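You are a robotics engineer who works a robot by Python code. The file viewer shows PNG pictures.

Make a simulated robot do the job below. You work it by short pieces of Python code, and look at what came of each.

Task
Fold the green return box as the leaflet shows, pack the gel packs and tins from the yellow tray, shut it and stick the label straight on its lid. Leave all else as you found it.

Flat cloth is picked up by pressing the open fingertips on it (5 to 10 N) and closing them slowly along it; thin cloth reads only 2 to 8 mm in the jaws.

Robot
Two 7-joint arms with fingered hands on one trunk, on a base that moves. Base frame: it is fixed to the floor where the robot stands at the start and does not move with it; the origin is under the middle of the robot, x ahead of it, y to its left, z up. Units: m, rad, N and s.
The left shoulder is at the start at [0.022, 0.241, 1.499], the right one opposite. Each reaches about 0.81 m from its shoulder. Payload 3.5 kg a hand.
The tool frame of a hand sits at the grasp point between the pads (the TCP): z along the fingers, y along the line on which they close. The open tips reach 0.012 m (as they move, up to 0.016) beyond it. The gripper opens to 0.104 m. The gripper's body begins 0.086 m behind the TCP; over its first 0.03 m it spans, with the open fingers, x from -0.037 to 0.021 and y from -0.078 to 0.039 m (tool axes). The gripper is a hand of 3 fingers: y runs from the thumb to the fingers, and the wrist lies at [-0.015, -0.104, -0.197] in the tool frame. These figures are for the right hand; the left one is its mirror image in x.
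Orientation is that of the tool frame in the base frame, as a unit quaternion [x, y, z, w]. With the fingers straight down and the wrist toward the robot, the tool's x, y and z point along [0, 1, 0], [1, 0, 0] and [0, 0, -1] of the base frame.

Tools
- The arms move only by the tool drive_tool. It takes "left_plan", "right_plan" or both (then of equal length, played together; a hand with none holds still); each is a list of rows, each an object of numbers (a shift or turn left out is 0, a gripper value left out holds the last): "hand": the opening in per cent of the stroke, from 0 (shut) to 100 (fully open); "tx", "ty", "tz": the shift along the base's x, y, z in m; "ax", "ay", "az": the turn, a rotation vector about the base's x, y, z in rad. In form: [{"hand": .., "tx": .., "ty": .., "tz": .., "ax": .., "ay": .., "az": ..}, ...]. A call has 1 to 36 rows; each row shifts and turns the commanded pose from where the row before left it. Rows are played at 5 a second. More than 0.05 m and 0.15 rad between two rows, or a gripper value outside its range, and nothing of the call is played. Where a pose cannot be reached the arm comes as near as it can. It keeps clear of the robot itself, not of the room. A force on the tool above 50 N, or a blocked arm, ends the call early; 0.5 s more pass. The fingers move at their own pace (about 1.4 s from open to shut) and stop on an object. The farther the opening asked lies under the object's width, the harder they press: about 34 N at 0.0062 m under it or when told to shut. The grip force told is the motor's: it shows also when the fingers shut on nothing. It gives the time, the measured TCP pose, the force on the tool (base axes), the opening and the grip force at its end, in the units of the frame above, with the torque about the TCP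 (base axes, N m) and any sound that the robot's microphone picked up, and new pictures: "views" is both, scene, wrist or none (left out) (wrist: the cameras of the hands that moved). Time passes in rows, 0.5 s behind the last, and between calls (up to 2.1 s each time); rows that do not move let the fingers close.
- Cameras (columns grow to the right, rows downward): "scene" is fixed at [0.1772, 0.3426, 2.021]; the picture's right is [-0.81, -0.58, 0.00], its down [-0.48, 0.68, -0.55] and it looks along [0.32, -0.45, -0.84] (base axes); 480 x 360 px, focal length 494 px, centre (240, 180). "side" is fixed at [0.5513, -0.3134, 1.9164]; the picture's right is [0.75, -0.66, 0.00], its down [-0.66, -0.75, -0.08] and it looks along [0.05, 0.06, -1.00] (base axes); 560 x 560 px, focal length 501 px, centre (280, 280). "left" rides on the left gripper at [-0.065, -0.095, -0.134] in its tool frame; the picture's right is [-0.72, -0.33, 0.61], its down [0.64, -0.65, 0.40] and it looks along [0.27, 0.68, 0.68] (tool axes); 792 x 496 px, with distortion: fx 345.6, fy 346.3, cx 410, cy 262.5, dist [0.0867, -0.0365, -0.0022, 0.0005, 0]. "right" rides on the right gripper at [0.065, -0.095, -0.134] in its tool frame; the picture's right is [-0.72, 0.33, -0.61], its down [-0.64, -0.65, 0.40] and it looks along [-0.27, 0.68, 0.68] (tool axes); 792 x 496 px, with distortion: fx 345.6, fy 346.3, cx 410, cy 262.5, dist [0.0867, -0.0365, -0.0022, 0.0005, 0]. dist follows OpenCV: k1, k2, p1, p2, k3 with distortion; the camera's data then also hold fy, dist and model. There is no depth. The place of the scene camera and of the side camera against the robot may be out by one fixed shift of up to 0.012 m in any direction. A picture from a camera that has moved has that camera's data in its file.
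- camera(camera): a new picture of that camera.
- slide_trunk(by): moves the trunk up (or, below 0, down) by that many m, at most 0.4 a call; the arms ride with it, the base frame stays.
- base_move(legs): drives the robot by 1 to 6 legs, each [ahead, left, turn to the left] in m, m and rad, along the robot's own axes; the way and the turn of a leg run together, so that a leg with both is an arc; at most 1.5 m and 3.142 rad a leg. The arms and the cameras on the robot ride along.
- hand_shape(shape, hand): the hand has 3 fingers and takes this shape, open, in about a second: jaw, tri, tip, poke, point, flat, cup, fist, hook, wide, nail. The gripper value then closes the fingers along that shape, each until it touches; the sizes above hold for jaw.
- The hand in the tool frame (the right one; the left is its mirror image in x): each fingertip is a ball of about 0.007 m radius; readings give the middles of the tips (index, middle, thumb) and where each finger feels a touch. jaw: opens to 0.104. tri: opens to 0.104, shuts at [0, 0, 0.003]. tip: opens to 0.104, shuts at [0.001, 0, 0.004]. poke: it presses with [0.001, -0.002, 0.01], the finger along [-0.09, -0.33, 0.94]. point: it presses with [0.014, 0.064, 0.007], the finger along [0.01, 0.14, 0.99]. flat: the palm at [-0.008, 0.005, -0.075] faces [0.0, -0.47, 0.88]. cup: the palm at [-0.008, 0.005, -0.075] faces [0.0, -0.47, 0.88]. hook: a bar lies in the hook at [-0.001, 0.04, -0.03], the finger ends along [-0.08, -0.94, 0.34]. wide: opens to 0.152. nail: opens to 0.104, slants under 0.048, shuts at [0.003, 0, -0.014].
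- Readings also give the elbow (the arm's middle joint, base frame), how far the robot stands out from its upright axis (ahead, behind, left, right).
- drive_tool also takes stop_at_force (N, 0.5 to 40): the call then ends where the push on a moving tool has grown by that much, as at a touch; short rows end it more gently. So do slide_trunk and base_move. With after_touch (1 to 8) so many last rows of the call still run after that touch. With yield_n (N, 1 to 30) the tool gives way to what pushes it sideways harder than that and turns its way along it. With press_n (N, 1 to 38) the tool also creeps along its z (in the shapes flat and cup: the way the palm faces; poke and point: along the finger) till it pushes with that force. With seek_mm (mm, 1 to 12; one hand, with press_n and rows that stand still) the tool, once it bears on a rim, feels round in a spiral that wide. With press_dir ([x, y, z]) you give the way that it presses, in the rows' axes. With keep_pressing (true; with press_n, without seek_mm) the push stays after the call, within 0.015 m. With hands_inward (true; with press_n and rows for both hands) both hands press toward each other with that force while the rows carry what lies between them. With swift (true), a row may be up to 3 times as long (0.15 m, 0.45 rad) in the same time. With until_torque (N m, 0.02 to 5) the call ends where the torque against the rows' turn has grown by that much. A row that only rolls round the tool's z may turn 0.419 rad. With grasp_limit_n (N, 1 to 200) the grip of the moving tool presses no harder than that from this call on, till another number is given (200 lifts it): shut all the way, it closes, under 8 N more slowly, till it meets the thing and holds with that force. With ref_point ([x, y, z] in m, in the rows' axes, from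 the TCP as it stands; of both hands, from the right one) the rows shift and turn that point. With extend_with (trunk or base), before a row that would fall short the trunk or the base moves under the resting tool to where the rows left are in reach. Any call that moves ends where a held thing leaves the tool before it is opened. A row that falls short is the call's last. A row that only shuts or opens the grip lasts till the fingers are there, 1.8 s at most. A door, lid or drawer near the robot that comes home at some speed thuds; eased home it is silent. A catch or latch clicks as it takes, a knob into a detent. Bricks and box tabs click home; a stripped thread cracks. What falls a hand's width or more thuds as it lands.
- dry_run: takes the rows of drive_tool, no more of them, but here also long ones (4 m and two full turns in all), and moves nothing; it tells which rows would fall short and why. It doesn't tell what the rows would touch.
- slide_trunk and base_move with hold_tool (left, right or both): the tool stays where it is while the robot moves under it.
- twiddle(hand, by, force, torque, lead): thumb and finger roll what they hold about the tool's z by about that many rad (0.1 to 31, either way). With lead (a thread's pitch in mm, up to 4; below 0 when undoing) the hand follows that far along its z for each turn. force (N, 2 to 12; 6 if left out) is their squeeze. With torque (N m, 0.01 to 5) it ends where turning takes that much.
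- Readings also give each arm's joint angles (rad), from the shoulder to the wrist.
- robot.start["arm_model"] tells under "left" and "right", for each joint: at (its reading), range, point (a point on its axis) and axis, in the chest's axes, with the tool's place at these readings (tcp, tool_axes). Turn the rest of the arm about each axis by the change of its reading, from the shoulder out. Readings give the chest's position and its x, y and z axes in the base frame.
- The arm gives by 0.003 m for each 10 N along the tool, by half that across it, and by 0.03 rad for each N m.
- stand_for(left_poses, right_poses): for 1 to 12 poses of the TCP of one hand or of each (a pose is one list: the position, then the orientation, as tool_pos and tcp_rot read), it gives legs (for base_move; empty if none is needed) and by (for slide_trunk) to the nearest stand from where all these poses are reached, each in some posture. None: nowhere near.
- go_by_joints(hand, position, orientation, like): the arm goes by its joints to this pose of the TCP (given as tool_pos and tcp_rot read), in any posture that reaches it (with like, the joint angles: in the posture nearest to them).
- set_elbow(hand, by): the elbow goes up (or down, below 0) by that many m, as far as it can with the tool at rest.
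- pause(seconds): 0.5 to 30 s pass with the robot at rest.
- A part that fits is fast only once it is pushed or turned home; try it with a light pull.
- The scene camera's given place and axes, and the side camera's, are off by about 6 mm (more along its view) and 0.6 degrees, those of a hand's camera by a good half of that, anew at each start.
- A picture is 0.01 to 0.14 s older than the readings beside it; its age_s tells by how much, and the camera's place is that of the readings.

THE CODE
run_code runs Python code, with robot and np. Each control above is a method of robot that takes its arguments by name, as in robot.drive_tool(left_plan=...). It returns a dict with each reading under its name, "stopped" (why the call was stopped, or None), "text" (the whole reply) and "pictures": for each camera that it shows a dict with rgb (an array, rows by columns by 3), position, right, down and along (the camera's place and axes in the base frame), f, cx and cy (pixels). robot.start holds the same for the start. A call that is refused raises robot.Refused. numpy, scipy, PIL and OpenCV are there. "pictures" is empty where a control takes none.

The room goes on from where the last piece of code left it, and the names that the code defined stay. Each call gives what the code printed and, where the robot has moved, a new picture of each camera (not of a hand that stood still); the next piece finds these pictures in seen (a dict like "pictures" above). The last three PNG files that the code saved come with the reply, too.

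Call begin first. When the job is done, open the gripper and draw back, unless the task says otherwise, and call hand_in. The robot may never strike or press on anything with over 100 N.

Request:
begin()

```text
The code runs in /workdir/runs/start0.
time: 0.0
left_tool_pos: [0.2841, -0.0195, 1.0283]
left_tcp_rot: [0.707, 0.707, 0.0, 0.0]
left_force: [0.6, 0.1, 0.4]
left_wrist_torque: [0.04, -0.01, -0.02]
left_width: 0.1038
left_grasp_force: 0.0
left_shape: jaw
left_fingertips: [[-0.0056, 0.0585, 0.0024], [0.0121, 0.0587, 0.0042], [-0.0001, -0.0596, 0.0023]]
left_joint angles: [0.028, 0.079, -1.054, 1.838, -0.501, -1.45, 1.042]
left_elbow: [0.044, 0.2353, 1.1963]
right_tool_pos: [0.3174, -0.3493, 1.018]
right_tcp_rot: [0.706, 0.708, 0.0, 0.0]
right_force: [0.1, -0.3, 0.0]
right_wrist_torque: [-0.02, 0.0, -0.01]
right_width: 0.1036
right_grasp_force: 0.1
right_shape: jaw
right_fingertips: [[0.0058, 0.0581, 0.0037], [-0.0113, 0.0592, 0.0041], [0.0003, -0.0587, 0.0019]]
right_joint angles: [-0.435, 0.691, -0.054, 1.991, 0.344, -0.831, 0.415]
right_elbow: [-0.0512, -0.4305, 1.2751]
trunk travel left (down, up): [-0.593, 0.161]
robot x, y, heading: [-0.0014, 0.0021, 0.002]
stands out: [0.394, 0.24, 0.308, 0.504]
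chest position: [0.0022, 0.0011, 1.4998]
chest axes: [[1.0, 0.0, -0.0062], [0.0, 1.0, 0.0], [0.0062, 0.0, 1.0]]
at 0 s; pictures: scene, right, left, side
```

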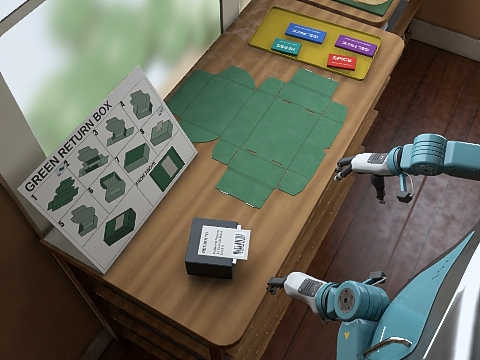

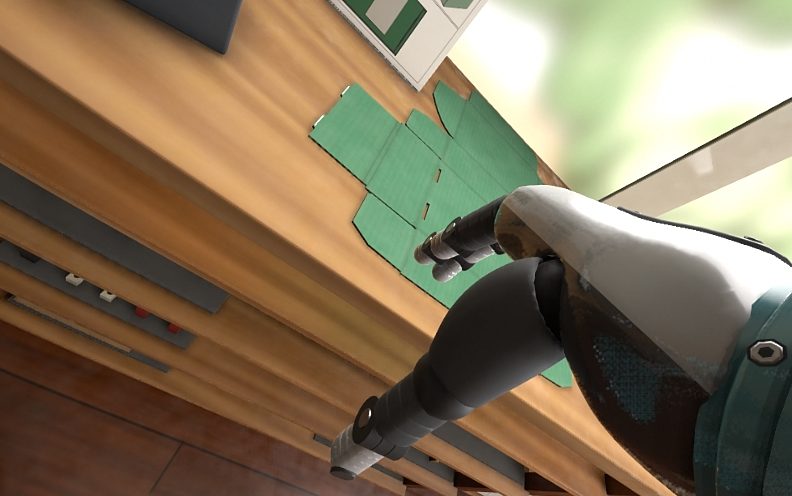

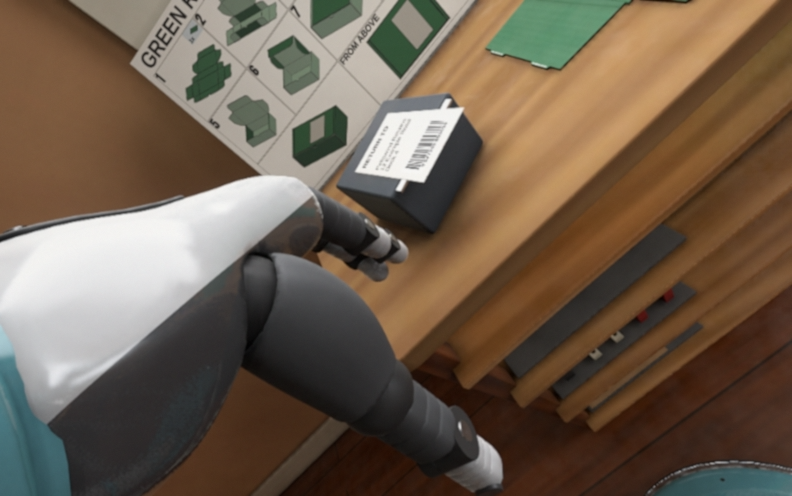

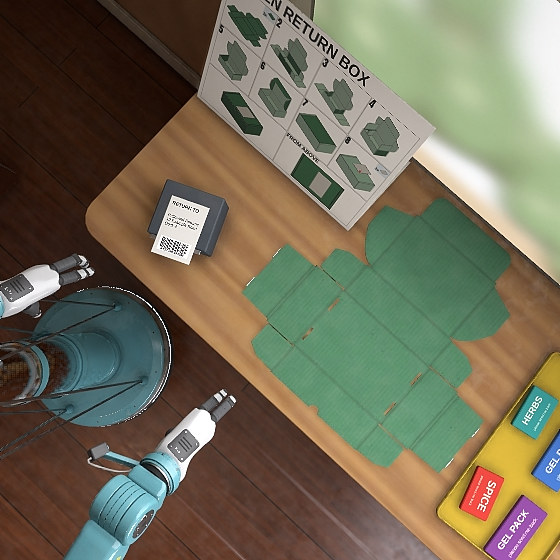

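```python
from PIL import Image
import cv2, os, json
print(robot.start.keys())
P=robot.start['pictures']
for k,v in P.items():
    print(k,{a:(b if a!='rgb' else b.shape) for a,b in v.items()})
print(robot.start['arm_model'])
def save(a,name,s=1,box=None):
    a=np.asarray(a)
    if box: a=a[box[1]:box[3],box[0]:box[2]]
    if s!=1: a=cv2.resize(a,None,fx=s,fy=s,interpolation=cv2.INTER_CUBIC)
    Image.fromarray(a.astype(np.uint8)).save(name)
save(P['side']['rgb'],'a.png',5,(190,0,440,240))
save(P['scene']['rgb'],'b.png',5,(0,55,210,280))
save(P['side']['rgb'],'c.png',3,(220,180,560,560))
```

```text
dict_keys(['stopped', 'text', 'time', 'left_tool_pos', 'left_tcp_rot', 'left_force', 'left_wrist_torque', 'left_width', 'left_grasp_force', 'left_shape', 'left_fingertips', 'left_joint angles', 'left_elbow', 'right_tool_pos', 'right_tcp_rot', 'right_force', 'right_wrist_torque', 'right_width', 'right_grasp_force', 'right_shape', 'right_fingertips', 'right_joint angles', 'right_elbow', 'trunk travel left (down, up)', 'robot x, y, heading', 'stands out', 'chest position', 'chest axes', 'pictures', 'arm_model'])
scene {'position': array([0.1772, 0.3426, 2.021 ]), 'right': array([-0.8149, -0.5797,  0.    ]), 'down': array([-0.4843,  0.6808, -0.5494]), 'along': array([ 0.3185, -0.4477, -0.8355]), 'f': 494.5, 'cx': 240.0, 'cy': 180.0, 'age_s': 0.067, 'rgb': (360, 480, 3)}
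right {'position': array([ 0.2238, -0.2861,  1.1533]), 'right': array([ 0.3268, -0.7195,  0.6127]), 'down': array([-0.6518, -0.6411, -0.4052]), 'along': array([ 0.6843, -0.267 , -0.6785]), 'f': 345.6, 'cx': 410.0, 'cy': 262.5, 'fy': 346.3, 'dist': array([ 0.0867, -0.0365, -0.0022,  0.0005,  0.    ]), 'model': 'radial', 'age_s': 0.069, 'rgb': (496, 792, 3)}
left {'position': array([ 0.1866, -0.084 ,  1.1634]), 'right': array([-0.3262, -0.7194, -0.6133]), 'down': array([-0.6526,  0.6407, -0.4045]), 'along': array([ 0.6839,  0.2683, -0.6785]), 'f': 345.6, 'cx': 410.0, 'cy': 262.5, 'fy': 346.3, 'dist': array([ 0.0867, -0.0365, -0.0022,  0.0005,  0.    ]), 'model': 'radial', 'age_s': 0.096, 'rgb': (496, 792, 3)}
side {'position': array([ 0.5513, -0.3134,  1.9164]), 'right': array([ 0.7482, -0.6634,  0.    ]), 'down': array([-0.6614, -0.7459, -0.0785]), 'along': array([ 0.0521,  0.0587, -0.9969]), 'f': 500.9, 'cx': 280.0, 'cy': 280.0, 'age_s': 0.067, 'rgb': (560, 560, 3)}
{'left': {'at': [0.02723, 0.07854, -1.05418, 1.83696, -0.50126, -1.45107, 1.04144], 'range': [[-1.15192, 2.96706], [-0.40143, 2.56563], [-2.56563, 2.56563], [0.03491, 2.51327], [-2.86234, 2.86234], [-2.00713, 2.00713], [-3.00197, 3.00197]], 'point': [[0.02, 0.1735, 0.0], [0.02, 0.2405, 0.0], [0.0224, 0.2476, -0.0902], [0.0424, 0.2393, -0.3021], [0.0889, 0.1586, -0.3115], [0.178, -0.0037, -0.2719], [0.2114, -0.0037, -0.3156]], 'axis': [[0.0, -1.0, 0.0], [0.9996, 0.0, 0.0272], [-0.0271, -0.0785, 0.9965], [-0.8681, -0.4924, -0.0624], [-0.4711, 0.8569, -0.2093], [-0.6861, -0.505, -0.5236], [-0.6067, 0.0001, 0.7949]], 'slides': [False, False, False, False, False, False, False], 'tcp': [0.2837, -0.0188, -0.4685], 'tool_axes': [[0.0, 1.0, -0.0001], [1.0, 0.0, 0.0062], [0.0062, -0.0001, -1.0]]}, 'right': {'at': [-0.43389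, 0.69063, -0.0548, 1.99177, 0.34296, -0.83078, 0.41539], 'range': [[-1.15192, 2.96706], [-0.40143, 2.56563], [-2.56563, 2.56563], [0.03491, 2.51327], [-2.86234, 2.86234], [-2.00713, 2.00713], [-3.00197, 3.00197]], 'point': [[0.02, -0.1735, 0.0], [0.02, -0.2405, 0.0], [-0.0093, -0.2982, -0.0633], [-0.0521, -0.4314, -0.2239], [0.0341, -0.421, -0.2588], [0.2132, -0.3644, -0.2827], [0.2465, -0.3644, -0.3264]], 'axis': [[0.0, -1.0, 0.0], [-0.9073, 0.0, 0.4204], [-0.3241, -0.637, -0.6994], [0.3171, -0.7697, 0.5541], [0.9459, 0.2988, -0.1262], [0.3216, -0.9146, 0.2451], [0.6066, 0.0003, -0.795]], 'slides': [False, False, False, False, False, False, False], 'tcp': [0.3188, -0.3493, -0.4793], 'tool_axes': [[-0.001, 1.0, -0.0004], [1.0, 0.001, 0.006], [0.006, -0.0004, -1.0]]}}
at 0 s; pictures: a.png, b.png, c.png
```

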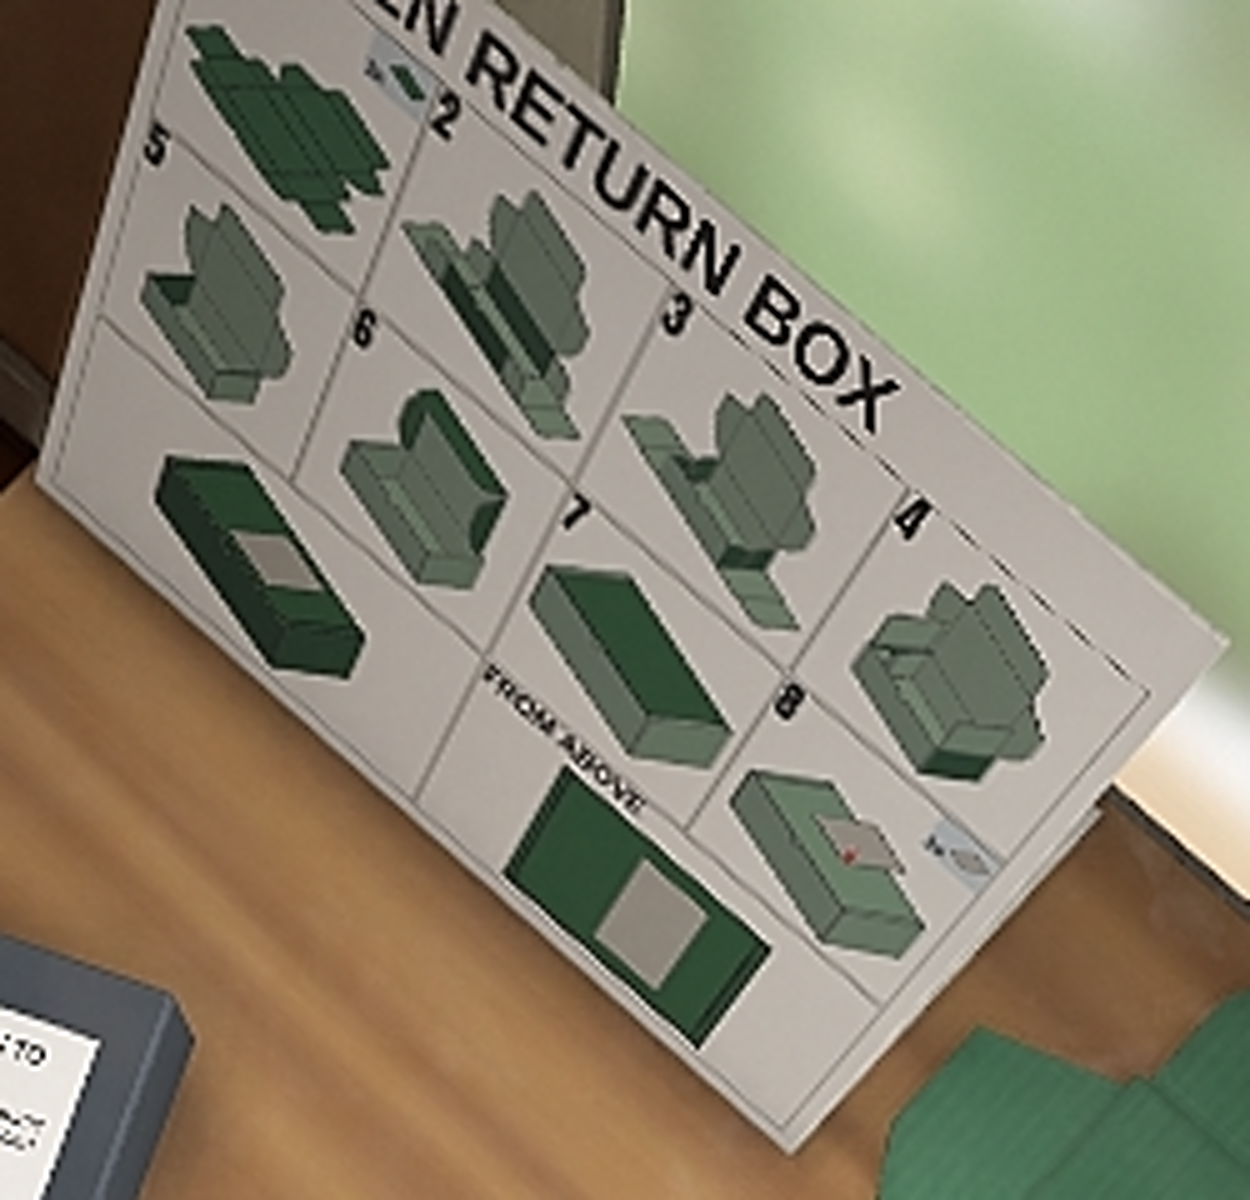

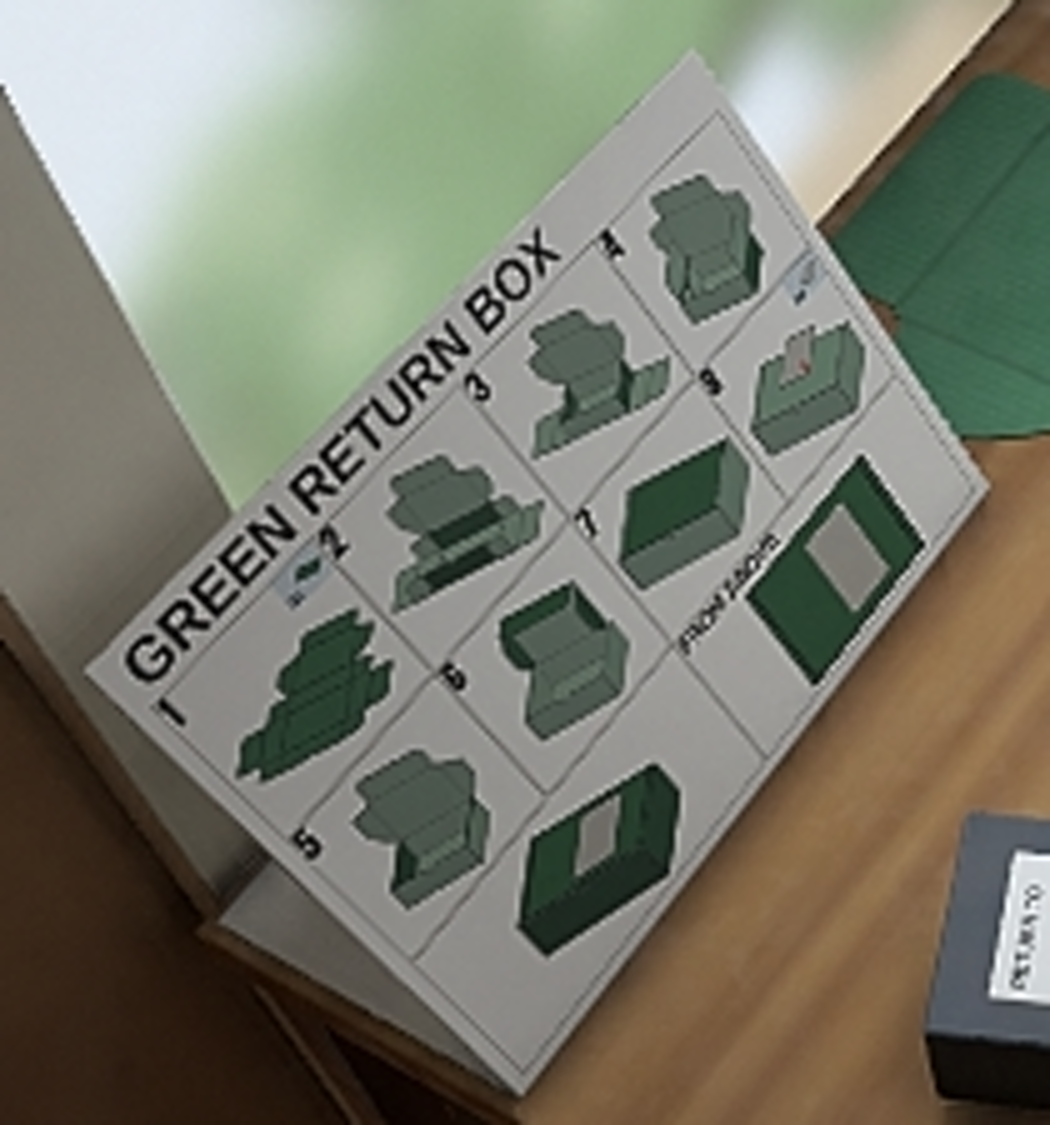

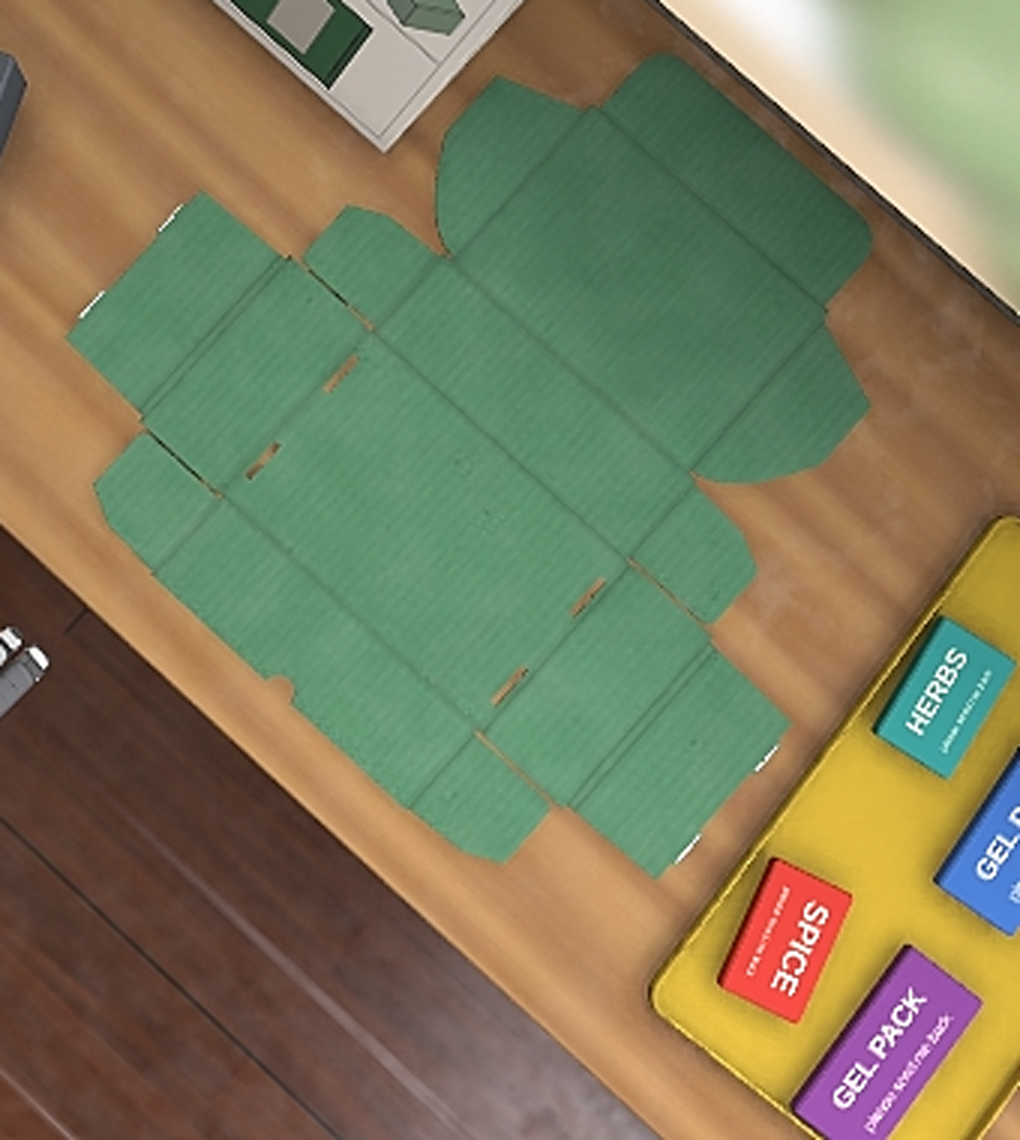

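```python
from scipy.spatial.transform import Rotation as Rot
def ray(c,u,v):
    if 'dist' in c:
        K=np.array([[c['f'],0,c['cx']],[0,c['fy'],c['cy']],[0,0,1]])
        x,y=cv2.undistortPoints(np.array([[[u,v]]],float),K,np.array(c['dist']))[0,0]
    else: x,y=(u-c['cx'])/c['f'],(v-c['cy'])/c['f']
    d=c['right']*x+c['down']*y+c['along']
    return np.array(c['position']),d/np.linalg.norm(d)
def onz(c,u,v,z):
    o,d=ray(c,u,v); return o+d*(z-o[2])/d[2]
def proj(c,p):
    p=np.asarray(p,float); q=p-c['position']
    z=q@c['along']; x=q@c['right']/z; y=q@c['down']/z
    if 'dist' in c:
        k1,k2,p1,p2,k3=c['dist']; r2=x*x+y*y; s=1+k1*r2+k2*r2*r2
        s=np.where(r2>2.6,1e3,s)
        x,y=x*s+2*p1*x*y+p2*(r2+2*x*x),y*s+p1*(r2+2*y*y)+2*p2*x*y
        r=np.stack([c['f']*x+c['cx'],c['fy']*y+c['cy']],-1)
    else: r=np.stack([c['f']*x+c['cx'],c['f']*y+c['cy']],-1)
    return np.where((z>0.005)[...,None],r,-1e4)
def tri(*obs):
    A=np.zeros((3,3));b=np.zeros(3);rs=[ray(*o) for o in obs]
    for o,d in rs:
        M=np.eye(3)-np.outer(d,d);A+=M;b+=M@o
    p=np.linalg.solve(A,b)
    return p,[round(float(np.linalg.norm(np.cross(p-o,d))),4) for o,d in rs]
np.set_printoptions(precision=4,suppress=True,linewidth=160)
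def avg(cam,n=6):
    ps=[robot.camera(camera=cam)['pictures'][cam] for i in range(n)]
    c=dict(ps[0]); c['rgb']=np.mean([p['rgb'].astype(float) for p in ps],0).astype(np.uint8); return c
S=P['side'];C=P['scene'];R=P['right'];L=P['left']
save(C['rgb'],'a.png',4,(150,0,400,220))
save(R['rgb'],'b.png',3,(290,60,590,330))
for s,c in [((220+68/3,180+335/3),(261,208)),((220+203/3,180+191/3),(215,190)),((220+657/3,180+877/3),(339,84)),((220+790/3,180+722/3),(298,67))]:
    print(tri((S,*s),(C,*c)))
```

```text
(array([ 0.5231, -0.2238,  0.8808]), [0.0095, 0.0095])
(array([ 0.663 , -0.2079,  0.863 ]), [0.0076, 0.0076])
(array([ 0.5831, -0.7725,  0.8488]), [0.0062, 0.0062])
(array([ 0.7238, -0.749 ,  0.8643]), [0.0037, 0.0037])
at 0 s; pictures: a.png, b.png
```

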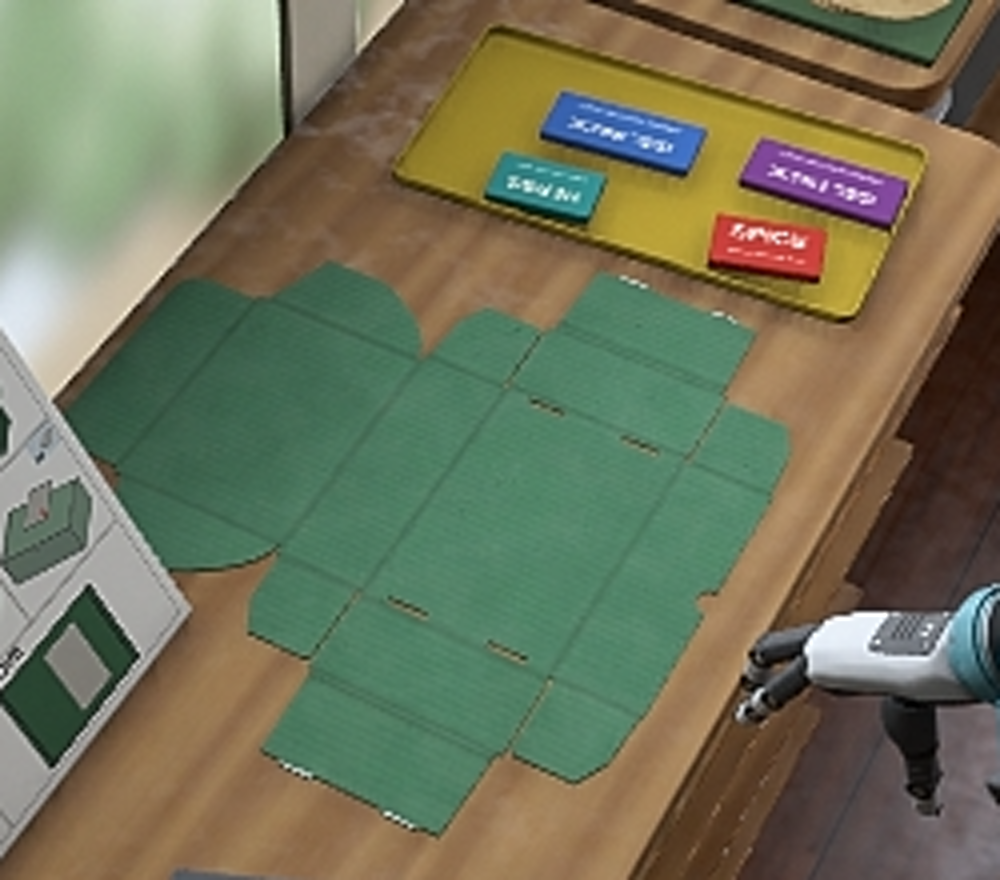

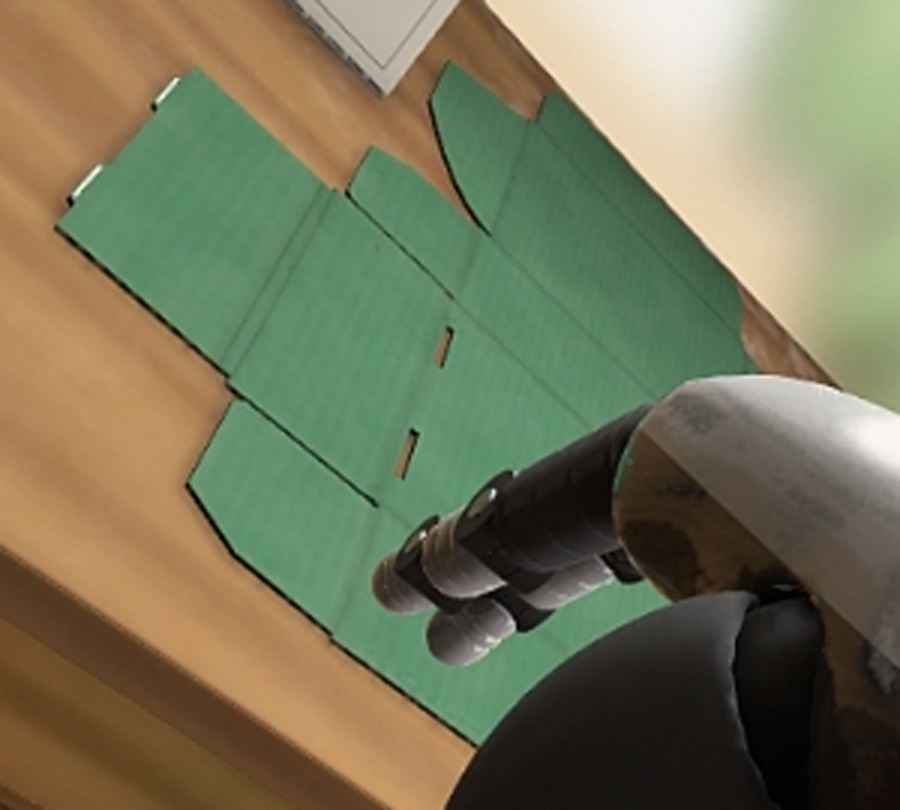

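```python
def sp(u,v): return (S,220+(u+.5)/3-.5,180+(v+.5)/3-.5)
def cp(u,v): return (C,150+(u+.5)/4-.5,(v+.5)/4-.5)
def rp(u,v): return (R,290+(u+.5)/3-.5,60+(v+.5)/3-.5)
for s,c,r in [((68,335),(441,834),(57,226)),((203,191),(262,750),(195,67)),((94,488),(577,783),(189,483)),((349,205),(248,632),(372,146)),((263,461),(507,652),(406,453)),((342,373),(407,606),(444,347))]:
    print(tri(sp(*s),cp(*c),rp(*r)), tri(sp(*s),rp(*r)), tri(cp(*c),rp(*r)))
def ortho(c,z,x0,x1,y0,y1,res=0.001,grid=0.05):
    # image up = +x, image left = +y
    xs=np.arange(x1,x0,-res); ys=np.arange(y1,y0,-res)
    X,Y=np.meshgrid(xs,ys,indexing='ij')
    uv=proj(c,np.stack([X,Y,np.full_like(X,z)],-1)).astype(np.float32)
    im=cv2.remap(np.ascontiguousarray(c['rgb']),uv[...,0],uv[...,1],cv2.INTER_CUBIC)
    if grid:
        for x in np.arange(np.ceil(x0/grid)*grid,x1,grid):
            r=int(round((x1-x)/res)); cv2.line(im,(0,r),(12,r),(255,255,0),1); cv2.putText(im,'%.2f'%x,(14,r+4),0,0.4,(255,255,0),1)
            for y in np.arange(np.ceil(y0/grid)*grid,y1,grid):
                cv2.drawMarker(im,(int(round((y1-y)/res)),r),(255,255,0),cv2.MARKER_CROSS,5,1)
        for y in np.arange(np.ceil(y0/grid)*grid,y1,grid):
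            q=int(round((y1-y)/res)); cv2.putText(im,'%.2f'%y,(q-18,12),0,0.4,(255,255,0),1)
    return im
Sa=avg('side');Ca=avg('scene')
save(ortho(Sa,0.86,0.35,1.1,-1.1,0.25),'a.png')
save(ortho(Ca,0.86,0.35,1.1,-1.1,0.25),'b.png')
```

```text
(array([ 0.5243, -0.2215,  0.8908]), [0.0077, 0.0101, 0.0037]) (array([ 0.5318, -0.2205,  0.8889]), [0.0015, 0.0015]) (array([ 0.5151, -0.2217,  0.8985]), [0.0049, 0.0049])
(array([ 0.6596, -0.207 ,  0.8921]), [0.0069, 0.0098, 0.004]) (array([ 0.6665, -0.2068,  0.8925]), [0.0005, 0.0005]) (array([ 0.6497, -0.2063,  0.8984]), [0.005, 0.005])
(array([ 0.4711, -0.3094,  0.8914]), [0.0054, 0.0093, 0.0051]) (array([ 0.4764, -0.3102,  0.8928]), [0.0012, 0.0012]) (array([ 0.4625, -0.3063,  0.9013]), [0.0057, 0.0057])
(array([ 0.7276, -0.2811,  0.8924]), [0.0074, 0.0103, 0.0045]) (array([ 0.7349, -0.2816,  0.8933]), [0.0014, 0.0014]) (array([ 0.7159, -0.2791,  0.8992]), [0.0052, 0.0052])
(array([ 0.5679, -0.3721,  0.8923]), [0.0063, 0.0093, 0.0046]) (array([ 0.5738, -0.3732,  0.8933]), [0.0019, 0.0019]) (array([ 0.5568, -0.3675,  0.9024]), [0.0046, 0.0046])
(array([ 0.6476, -0.3639,  0.8926]), [0.0067, 0.009, 0.0041]) (array([ 0.6538, -0.3647,  0.8931]), [0.0021, 0.0021]) (array([ 0.6364, -0.3605,  0.9006]), [0.0041, 0.0041])
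at 0 s; pictures: a.png, b.png
```

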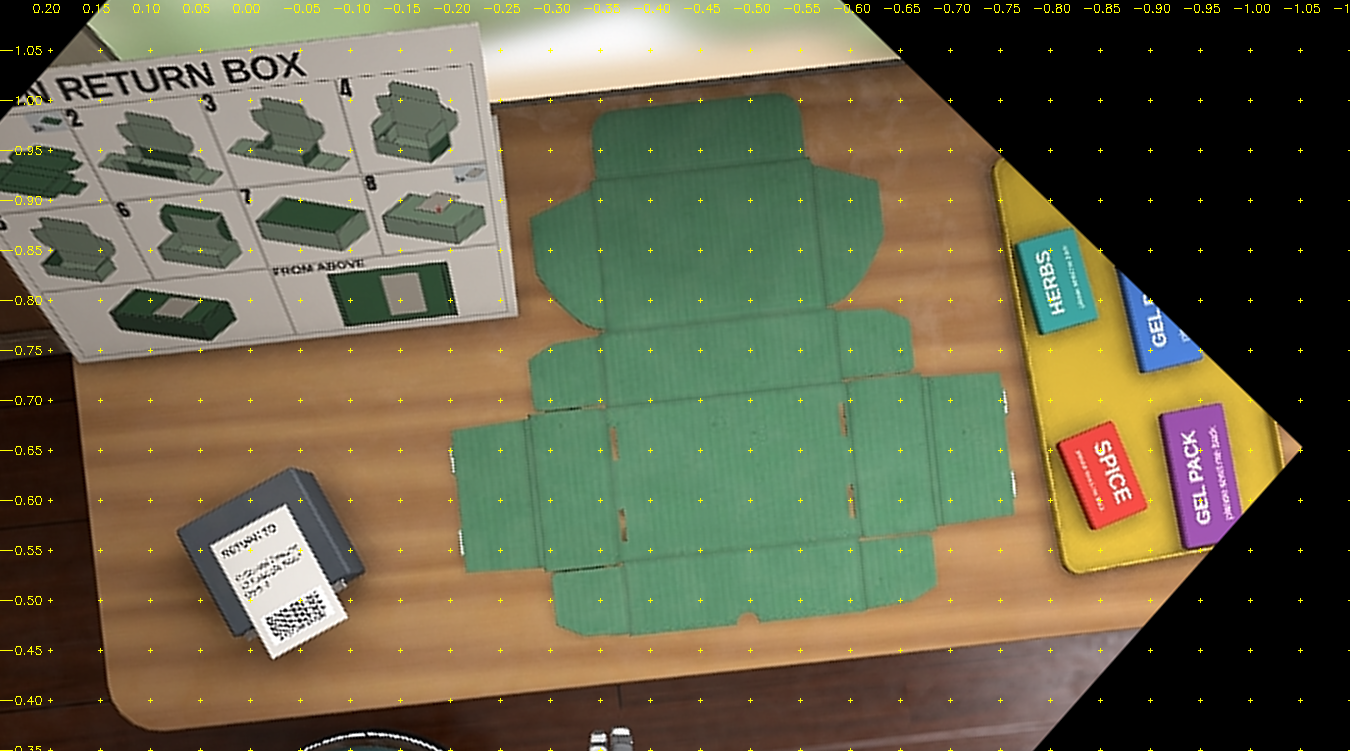

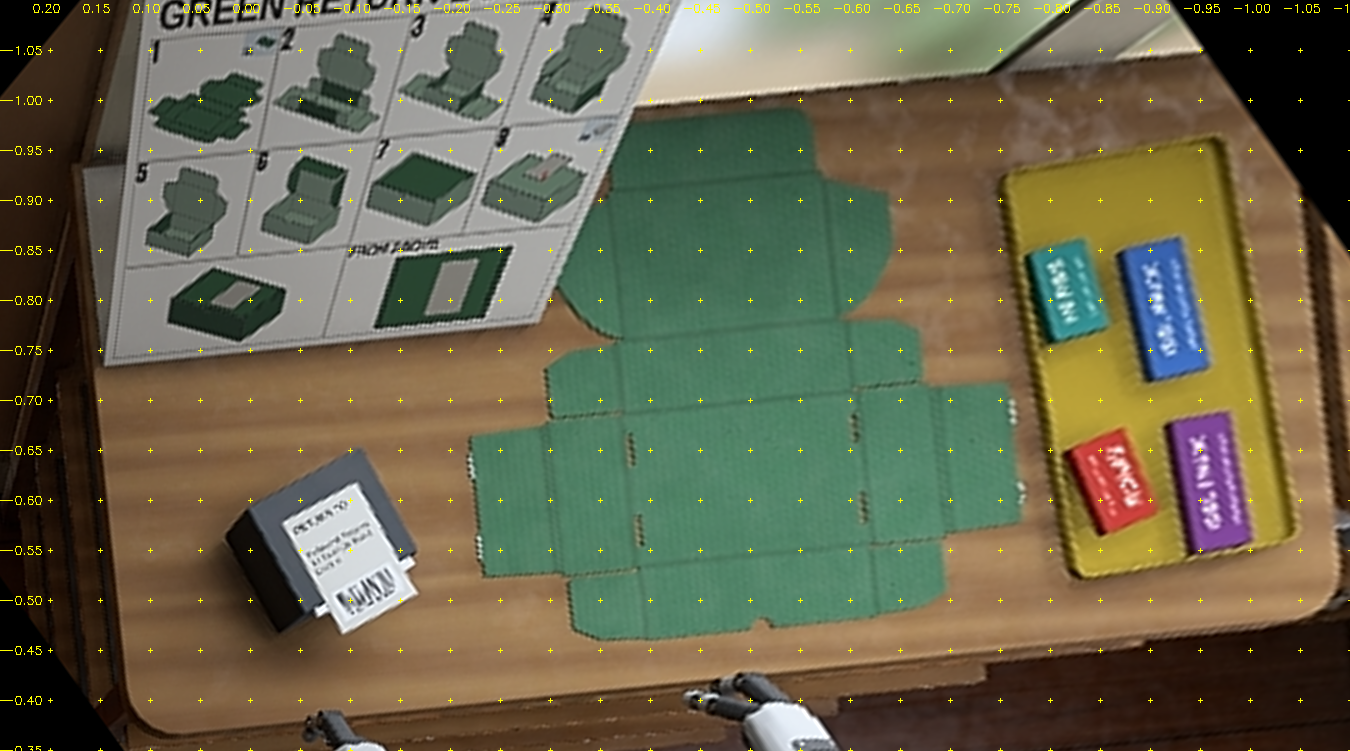

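```python
import time
ST=dict(robot.start)
def upd(r):
    ST.update({k:v for k,v in r.items() if k!='pictures'}); 
    if r.get('pictures'): PIC.update(r['pictures'])
    return r
PIC={}
def pos(h): return np.array(ST[h+'_tool_pos'],float)
def rot(h): return Rot.from_quat(ST[h+'_tcp_rot'])
R0=Rot.from_matrix(np.array([[0,1,0],[1,0,0],[0,0,-1.]]).T)
def rows_between(p0,r0,p1,r1,step=0.03,astep=0.12,n=None):
    d=np.array(p1)-p0; w=(r1*r0.inv()).as_rotvec()
    if n is None: n=max(1,int(np.ceil(max(np.linalg.norm(d)/step,np.linalg.norm(w)/astep))))
    return [dict(tx=d[0]/n,ty=d[1]/n,tz=d[2]/n,ax=w[0]/n,ay=w[1]/n,az=w[2]/n) for i in range(n)]
def fl(rows): return [{k:float(v) for k,v in r.items()} for r in rows]
r=robot.dry_run(left_plan=fl(rows_between(pos('left'),rot('left'),[0.30,-0.02,1.2],R0)+rows_between(np.array([0.30,-0.02,1.2]),R0,[0.55,0.05,1.2],R0)))
print(r['text'])
r=upd(robot.drive_tool(left_plan=fl(rows_between(pos('left'),rot('left'),[0.30,-0.02,1.2],R0)+rows_between(np.array([0.30,-0.02,1.2]),R0,[0.55,0.05,1.2],R0))))
print(r['text']); print(r.keys())
```

```text
left hand would fall short: row 2, 3, 4, 5, 6 (row 2: the arm would meet the robot's body; short by 0.024 m and 0.0 rad; another posture of the arm reaches the last pose; with extend_with the robot looks for a place from which the rows are in reach)
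left fingertips at the last pose, as now bent (base frame): [[0.607, 0.045, 1.198], [0.608, 0.062, 1.197], [0.49, 0.051, 1.199]]
time: 1.1
left_tool_pos: [0.2866, -0.018, 1.0619]
left_tcp_rot: [0.707, 0.707, -0.001, 0.0]
left_force: [0.8, 0.1, 0.7]
left_wrist_torque: [0.0, -0.02, -0.01]
left_width: 0.1038
left_grasp_force: 0.1
left_shape: jaw
left_fingertips: [[-0.0056, 0.0585, 0.0024], [0.0121, 0.0587, 0.0042], [-0.0001, -0.0596, 0.0023]]
left_joint angles: [0.248, 0.157, -1.239, 1.936, -0.332, -1.648, 1.197]
left_elbow: [0.1013, 0.2621, 1.209]
left hand out of reach, approached as far as the arm can: row 2 (row 2: the arm would meet the robot's body; short by 0.024 m and 0.0 rad)
right_tool_pos: [0.3173, -0.3493, 1.018]
right_tcp_rot: [0.706, 0.708, 0.0, 0.0]
right_force: [-1.2, 0.1, 0.5]
right_wrist_torque: [-0.02, 0.01, -0.05]
right_width: 0.1036
right_grasp_force: 0.1
right_shape: jaw
right_fingertips: [[0.0058, 0.0581, 0.0037], [-0.0113, 0.0592, 0.0041], [0.0003, -0.0587, 0.0019]]
right_joint angles: [-0.435, 0.691, -0.054, 1.993, 0.344, -0.833, 0.415]
right_elbow: [-0.0488, -0.4324, 1.2723]
left joints allow a turn about the tool's z of: [4.712, 0.0]
trunk travel left (down, up): [-0.593, 0.161]
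robot x, y, heading: [-0.0014, 0.0021, 0.002]
stands out: [0.394, 0.24, 0.326, 0.504]
chest position: [0.0021, 0.001, 1.4995]
chest axes: [[1.0, 0.0, -0.0061], [0.0, 1.0, 0.0001], [0.0061, -0.0001, 1.0]]
dict_keys(['stopped', 'text', 'time', 'left_tool_pos', 'left_tcp_rot', 'left_force', 'left_wrist_torque', 'left_width', 'left_grasp_force', 'left_shape', 'left_fingertips', 'left_joint angles', 'left_elbow', 'left hand out of reach, approached as far as the arm can', 'right_tool_pos', 'right_tcp_rot', 'right_force', 'right_wrist_torque', 'right_width', 'right_grasp_force', 'right_shape', 'right_fingertips', 'right_joint angles', 'right_elbow', "left joints allow a turn about the tool's z of", 'trunk travel left (down, up)', 'robot x, y, heading', 'stands out', 'chest position', 'chest axes', 'pictures'])
at 1 s; pictures: scene, left, side
```

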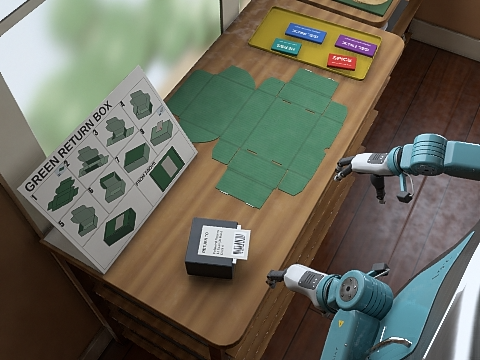

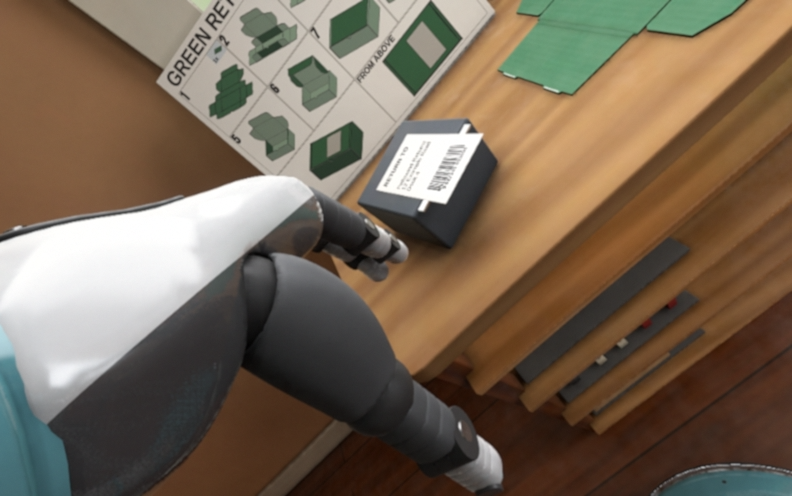

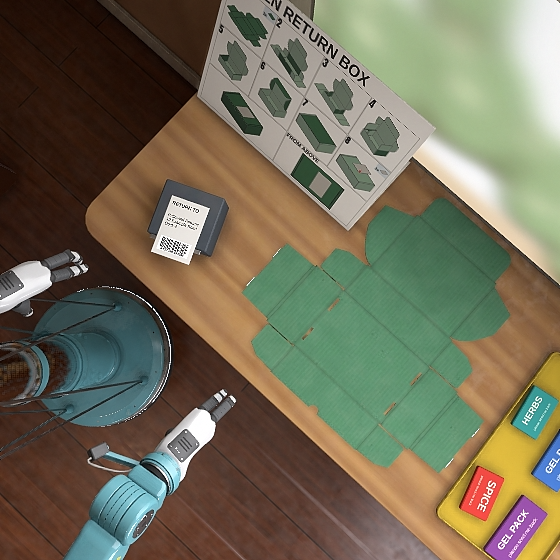

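```python
SKIP=('joint angles','elbow','stands out','chest','trunk travel','fingertips','joints allow','robot x')
def brief(r,hands=('left','right')):
    out=[]
    for l in r['text'].split('\n'):
        if any(s in l.split(':')[0] for s in SKIP): continue
        if l.startswith('left_') and 'left' not in hands: continue
        if l.startswith('right_') and 'right' not in hands: continue
        if '_shape' in l: continue
        out.append(l.replace('left_','L').replace('right_','R'))
    print(' | '.join(out))
def plan(h,wps,step=0.03,astep=0.12):
    p,r=pos(h),rot(h); rows=[]
    for w in wps:
        p1=np.array(w[0],float) if w[0] is not None else p; r1=w[1] if len(w)>1 and w[1] is not None else r
        rs=rows_between(p,r,p1,r1,step,astep)
        if len(w)>2 and w[2] is not None:
            for x in rs: x['hand']=w[2]
        rows+=rs; p,r=p1,r1
    return fl(rows)
def check(**kw):
    r=robot.dry_run(**kw); t=r['text']
    ok='fall short' not in t
    if not ok: print('DRY:',t)
    return ok
def go(h,wps,step=0.03,astep=0.12,chk=True,quiet=False,**kw):
    rows=plan(h,wps,step,astep)
    if chk and len(rows)<=36 and not check(**{h+'_plan':rows}): raise Exception('dry run short')
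    for i in range(0,len(rows),36):
        r=upd(robot.drive_tool(**{h+'_plan':rows[i:i+36]},**kw))
        if r['stopped'] or any('out of reach' in k for k in r): break
    if not quiet or r['stopped']: brief(r,(h,))
    return r
r=go('left',[([0.40,0.0,1.10],R0),([0.52,0.08,1.14],R0)],views='wrist')
save(PIC['left']['rgb'],'a.png',1.6)
```

```text
time: 3.7 | Ltool_pos: [0.5192, 0.0803, 1.1405] | Ltcp_rot: [0.707, 0.707, 0.0, 0.0] | Lforce: [-0.4, -0.6, -0.2] | Lwrist_torque: [0.02, 0.02, 0.01] | Lwidth: 0.1038 | Lgrasp_force: 0.0
at 4 s; pictures: scene, left, side, a.png
```

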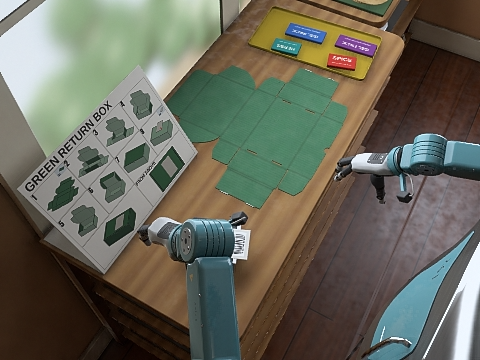

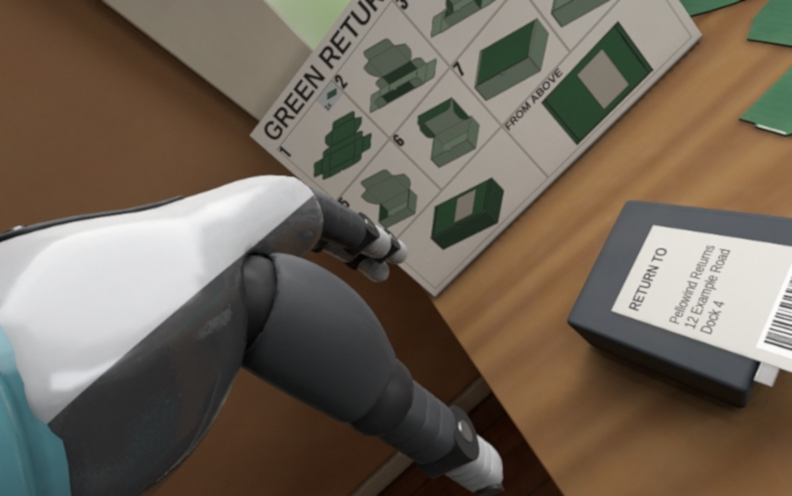

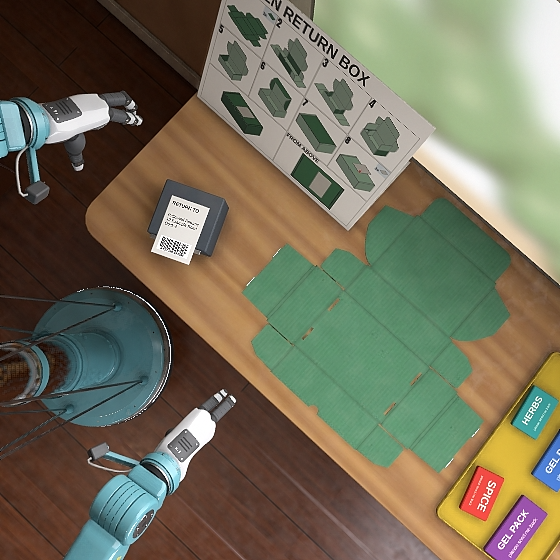

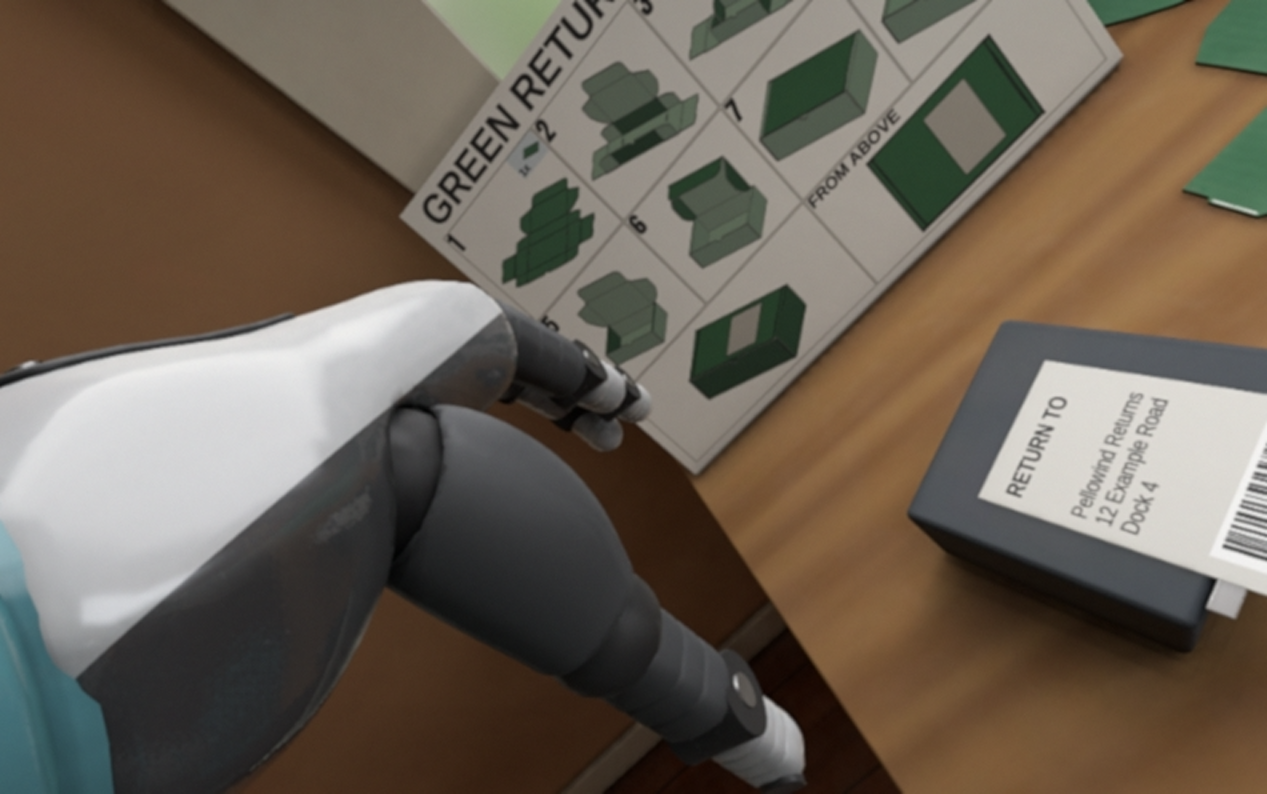

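```python
def Rz(a): return Rot.from_rotvec([0,0,a])
def Ry(a): return Rot.from_rotvec([0,a,0])
def Rx(a): return Rot.from_rotvec([a,0,0])
r=go('left',[([0.38,0.22,1.14],R0)])
r=go('right',[([0.42,-0.33,1.12],R0),([0.64,-0.2,1.17],Rz(0.25)*Ry(-0.35)*R0)],views='wrist')
save(PIC['right']['rgb'],'a.png',1.6)
```

```text
time: 5.5 | Ltool_pos: [0.3795, 0.2213, 1.1398] | Ltcp_rot: [0.707, 0.707, 0.0, 0.002] | Lforce: [-0.2, -0.7, -0.1] | Lwrist_torque: [0.0, 0.02, 0.0] | Lwidth: 0.1038 | Lgrasp_force: 0.1
time: 8.8 | Rtool_pos: [0.641, -0.1995, 1.1707] | Rtcp_rot: [0.604, 0.778, 0.138, 0.106] | Rforce: [-0.4, 0.1, 0.2] | Rwrist_torque: [-0.01, 0.01, -0.01] | Rwidth: 0.1036 | Rgrasp_force: 0.0
at 9 s; pictures: scene, right, left, side, a.png
```

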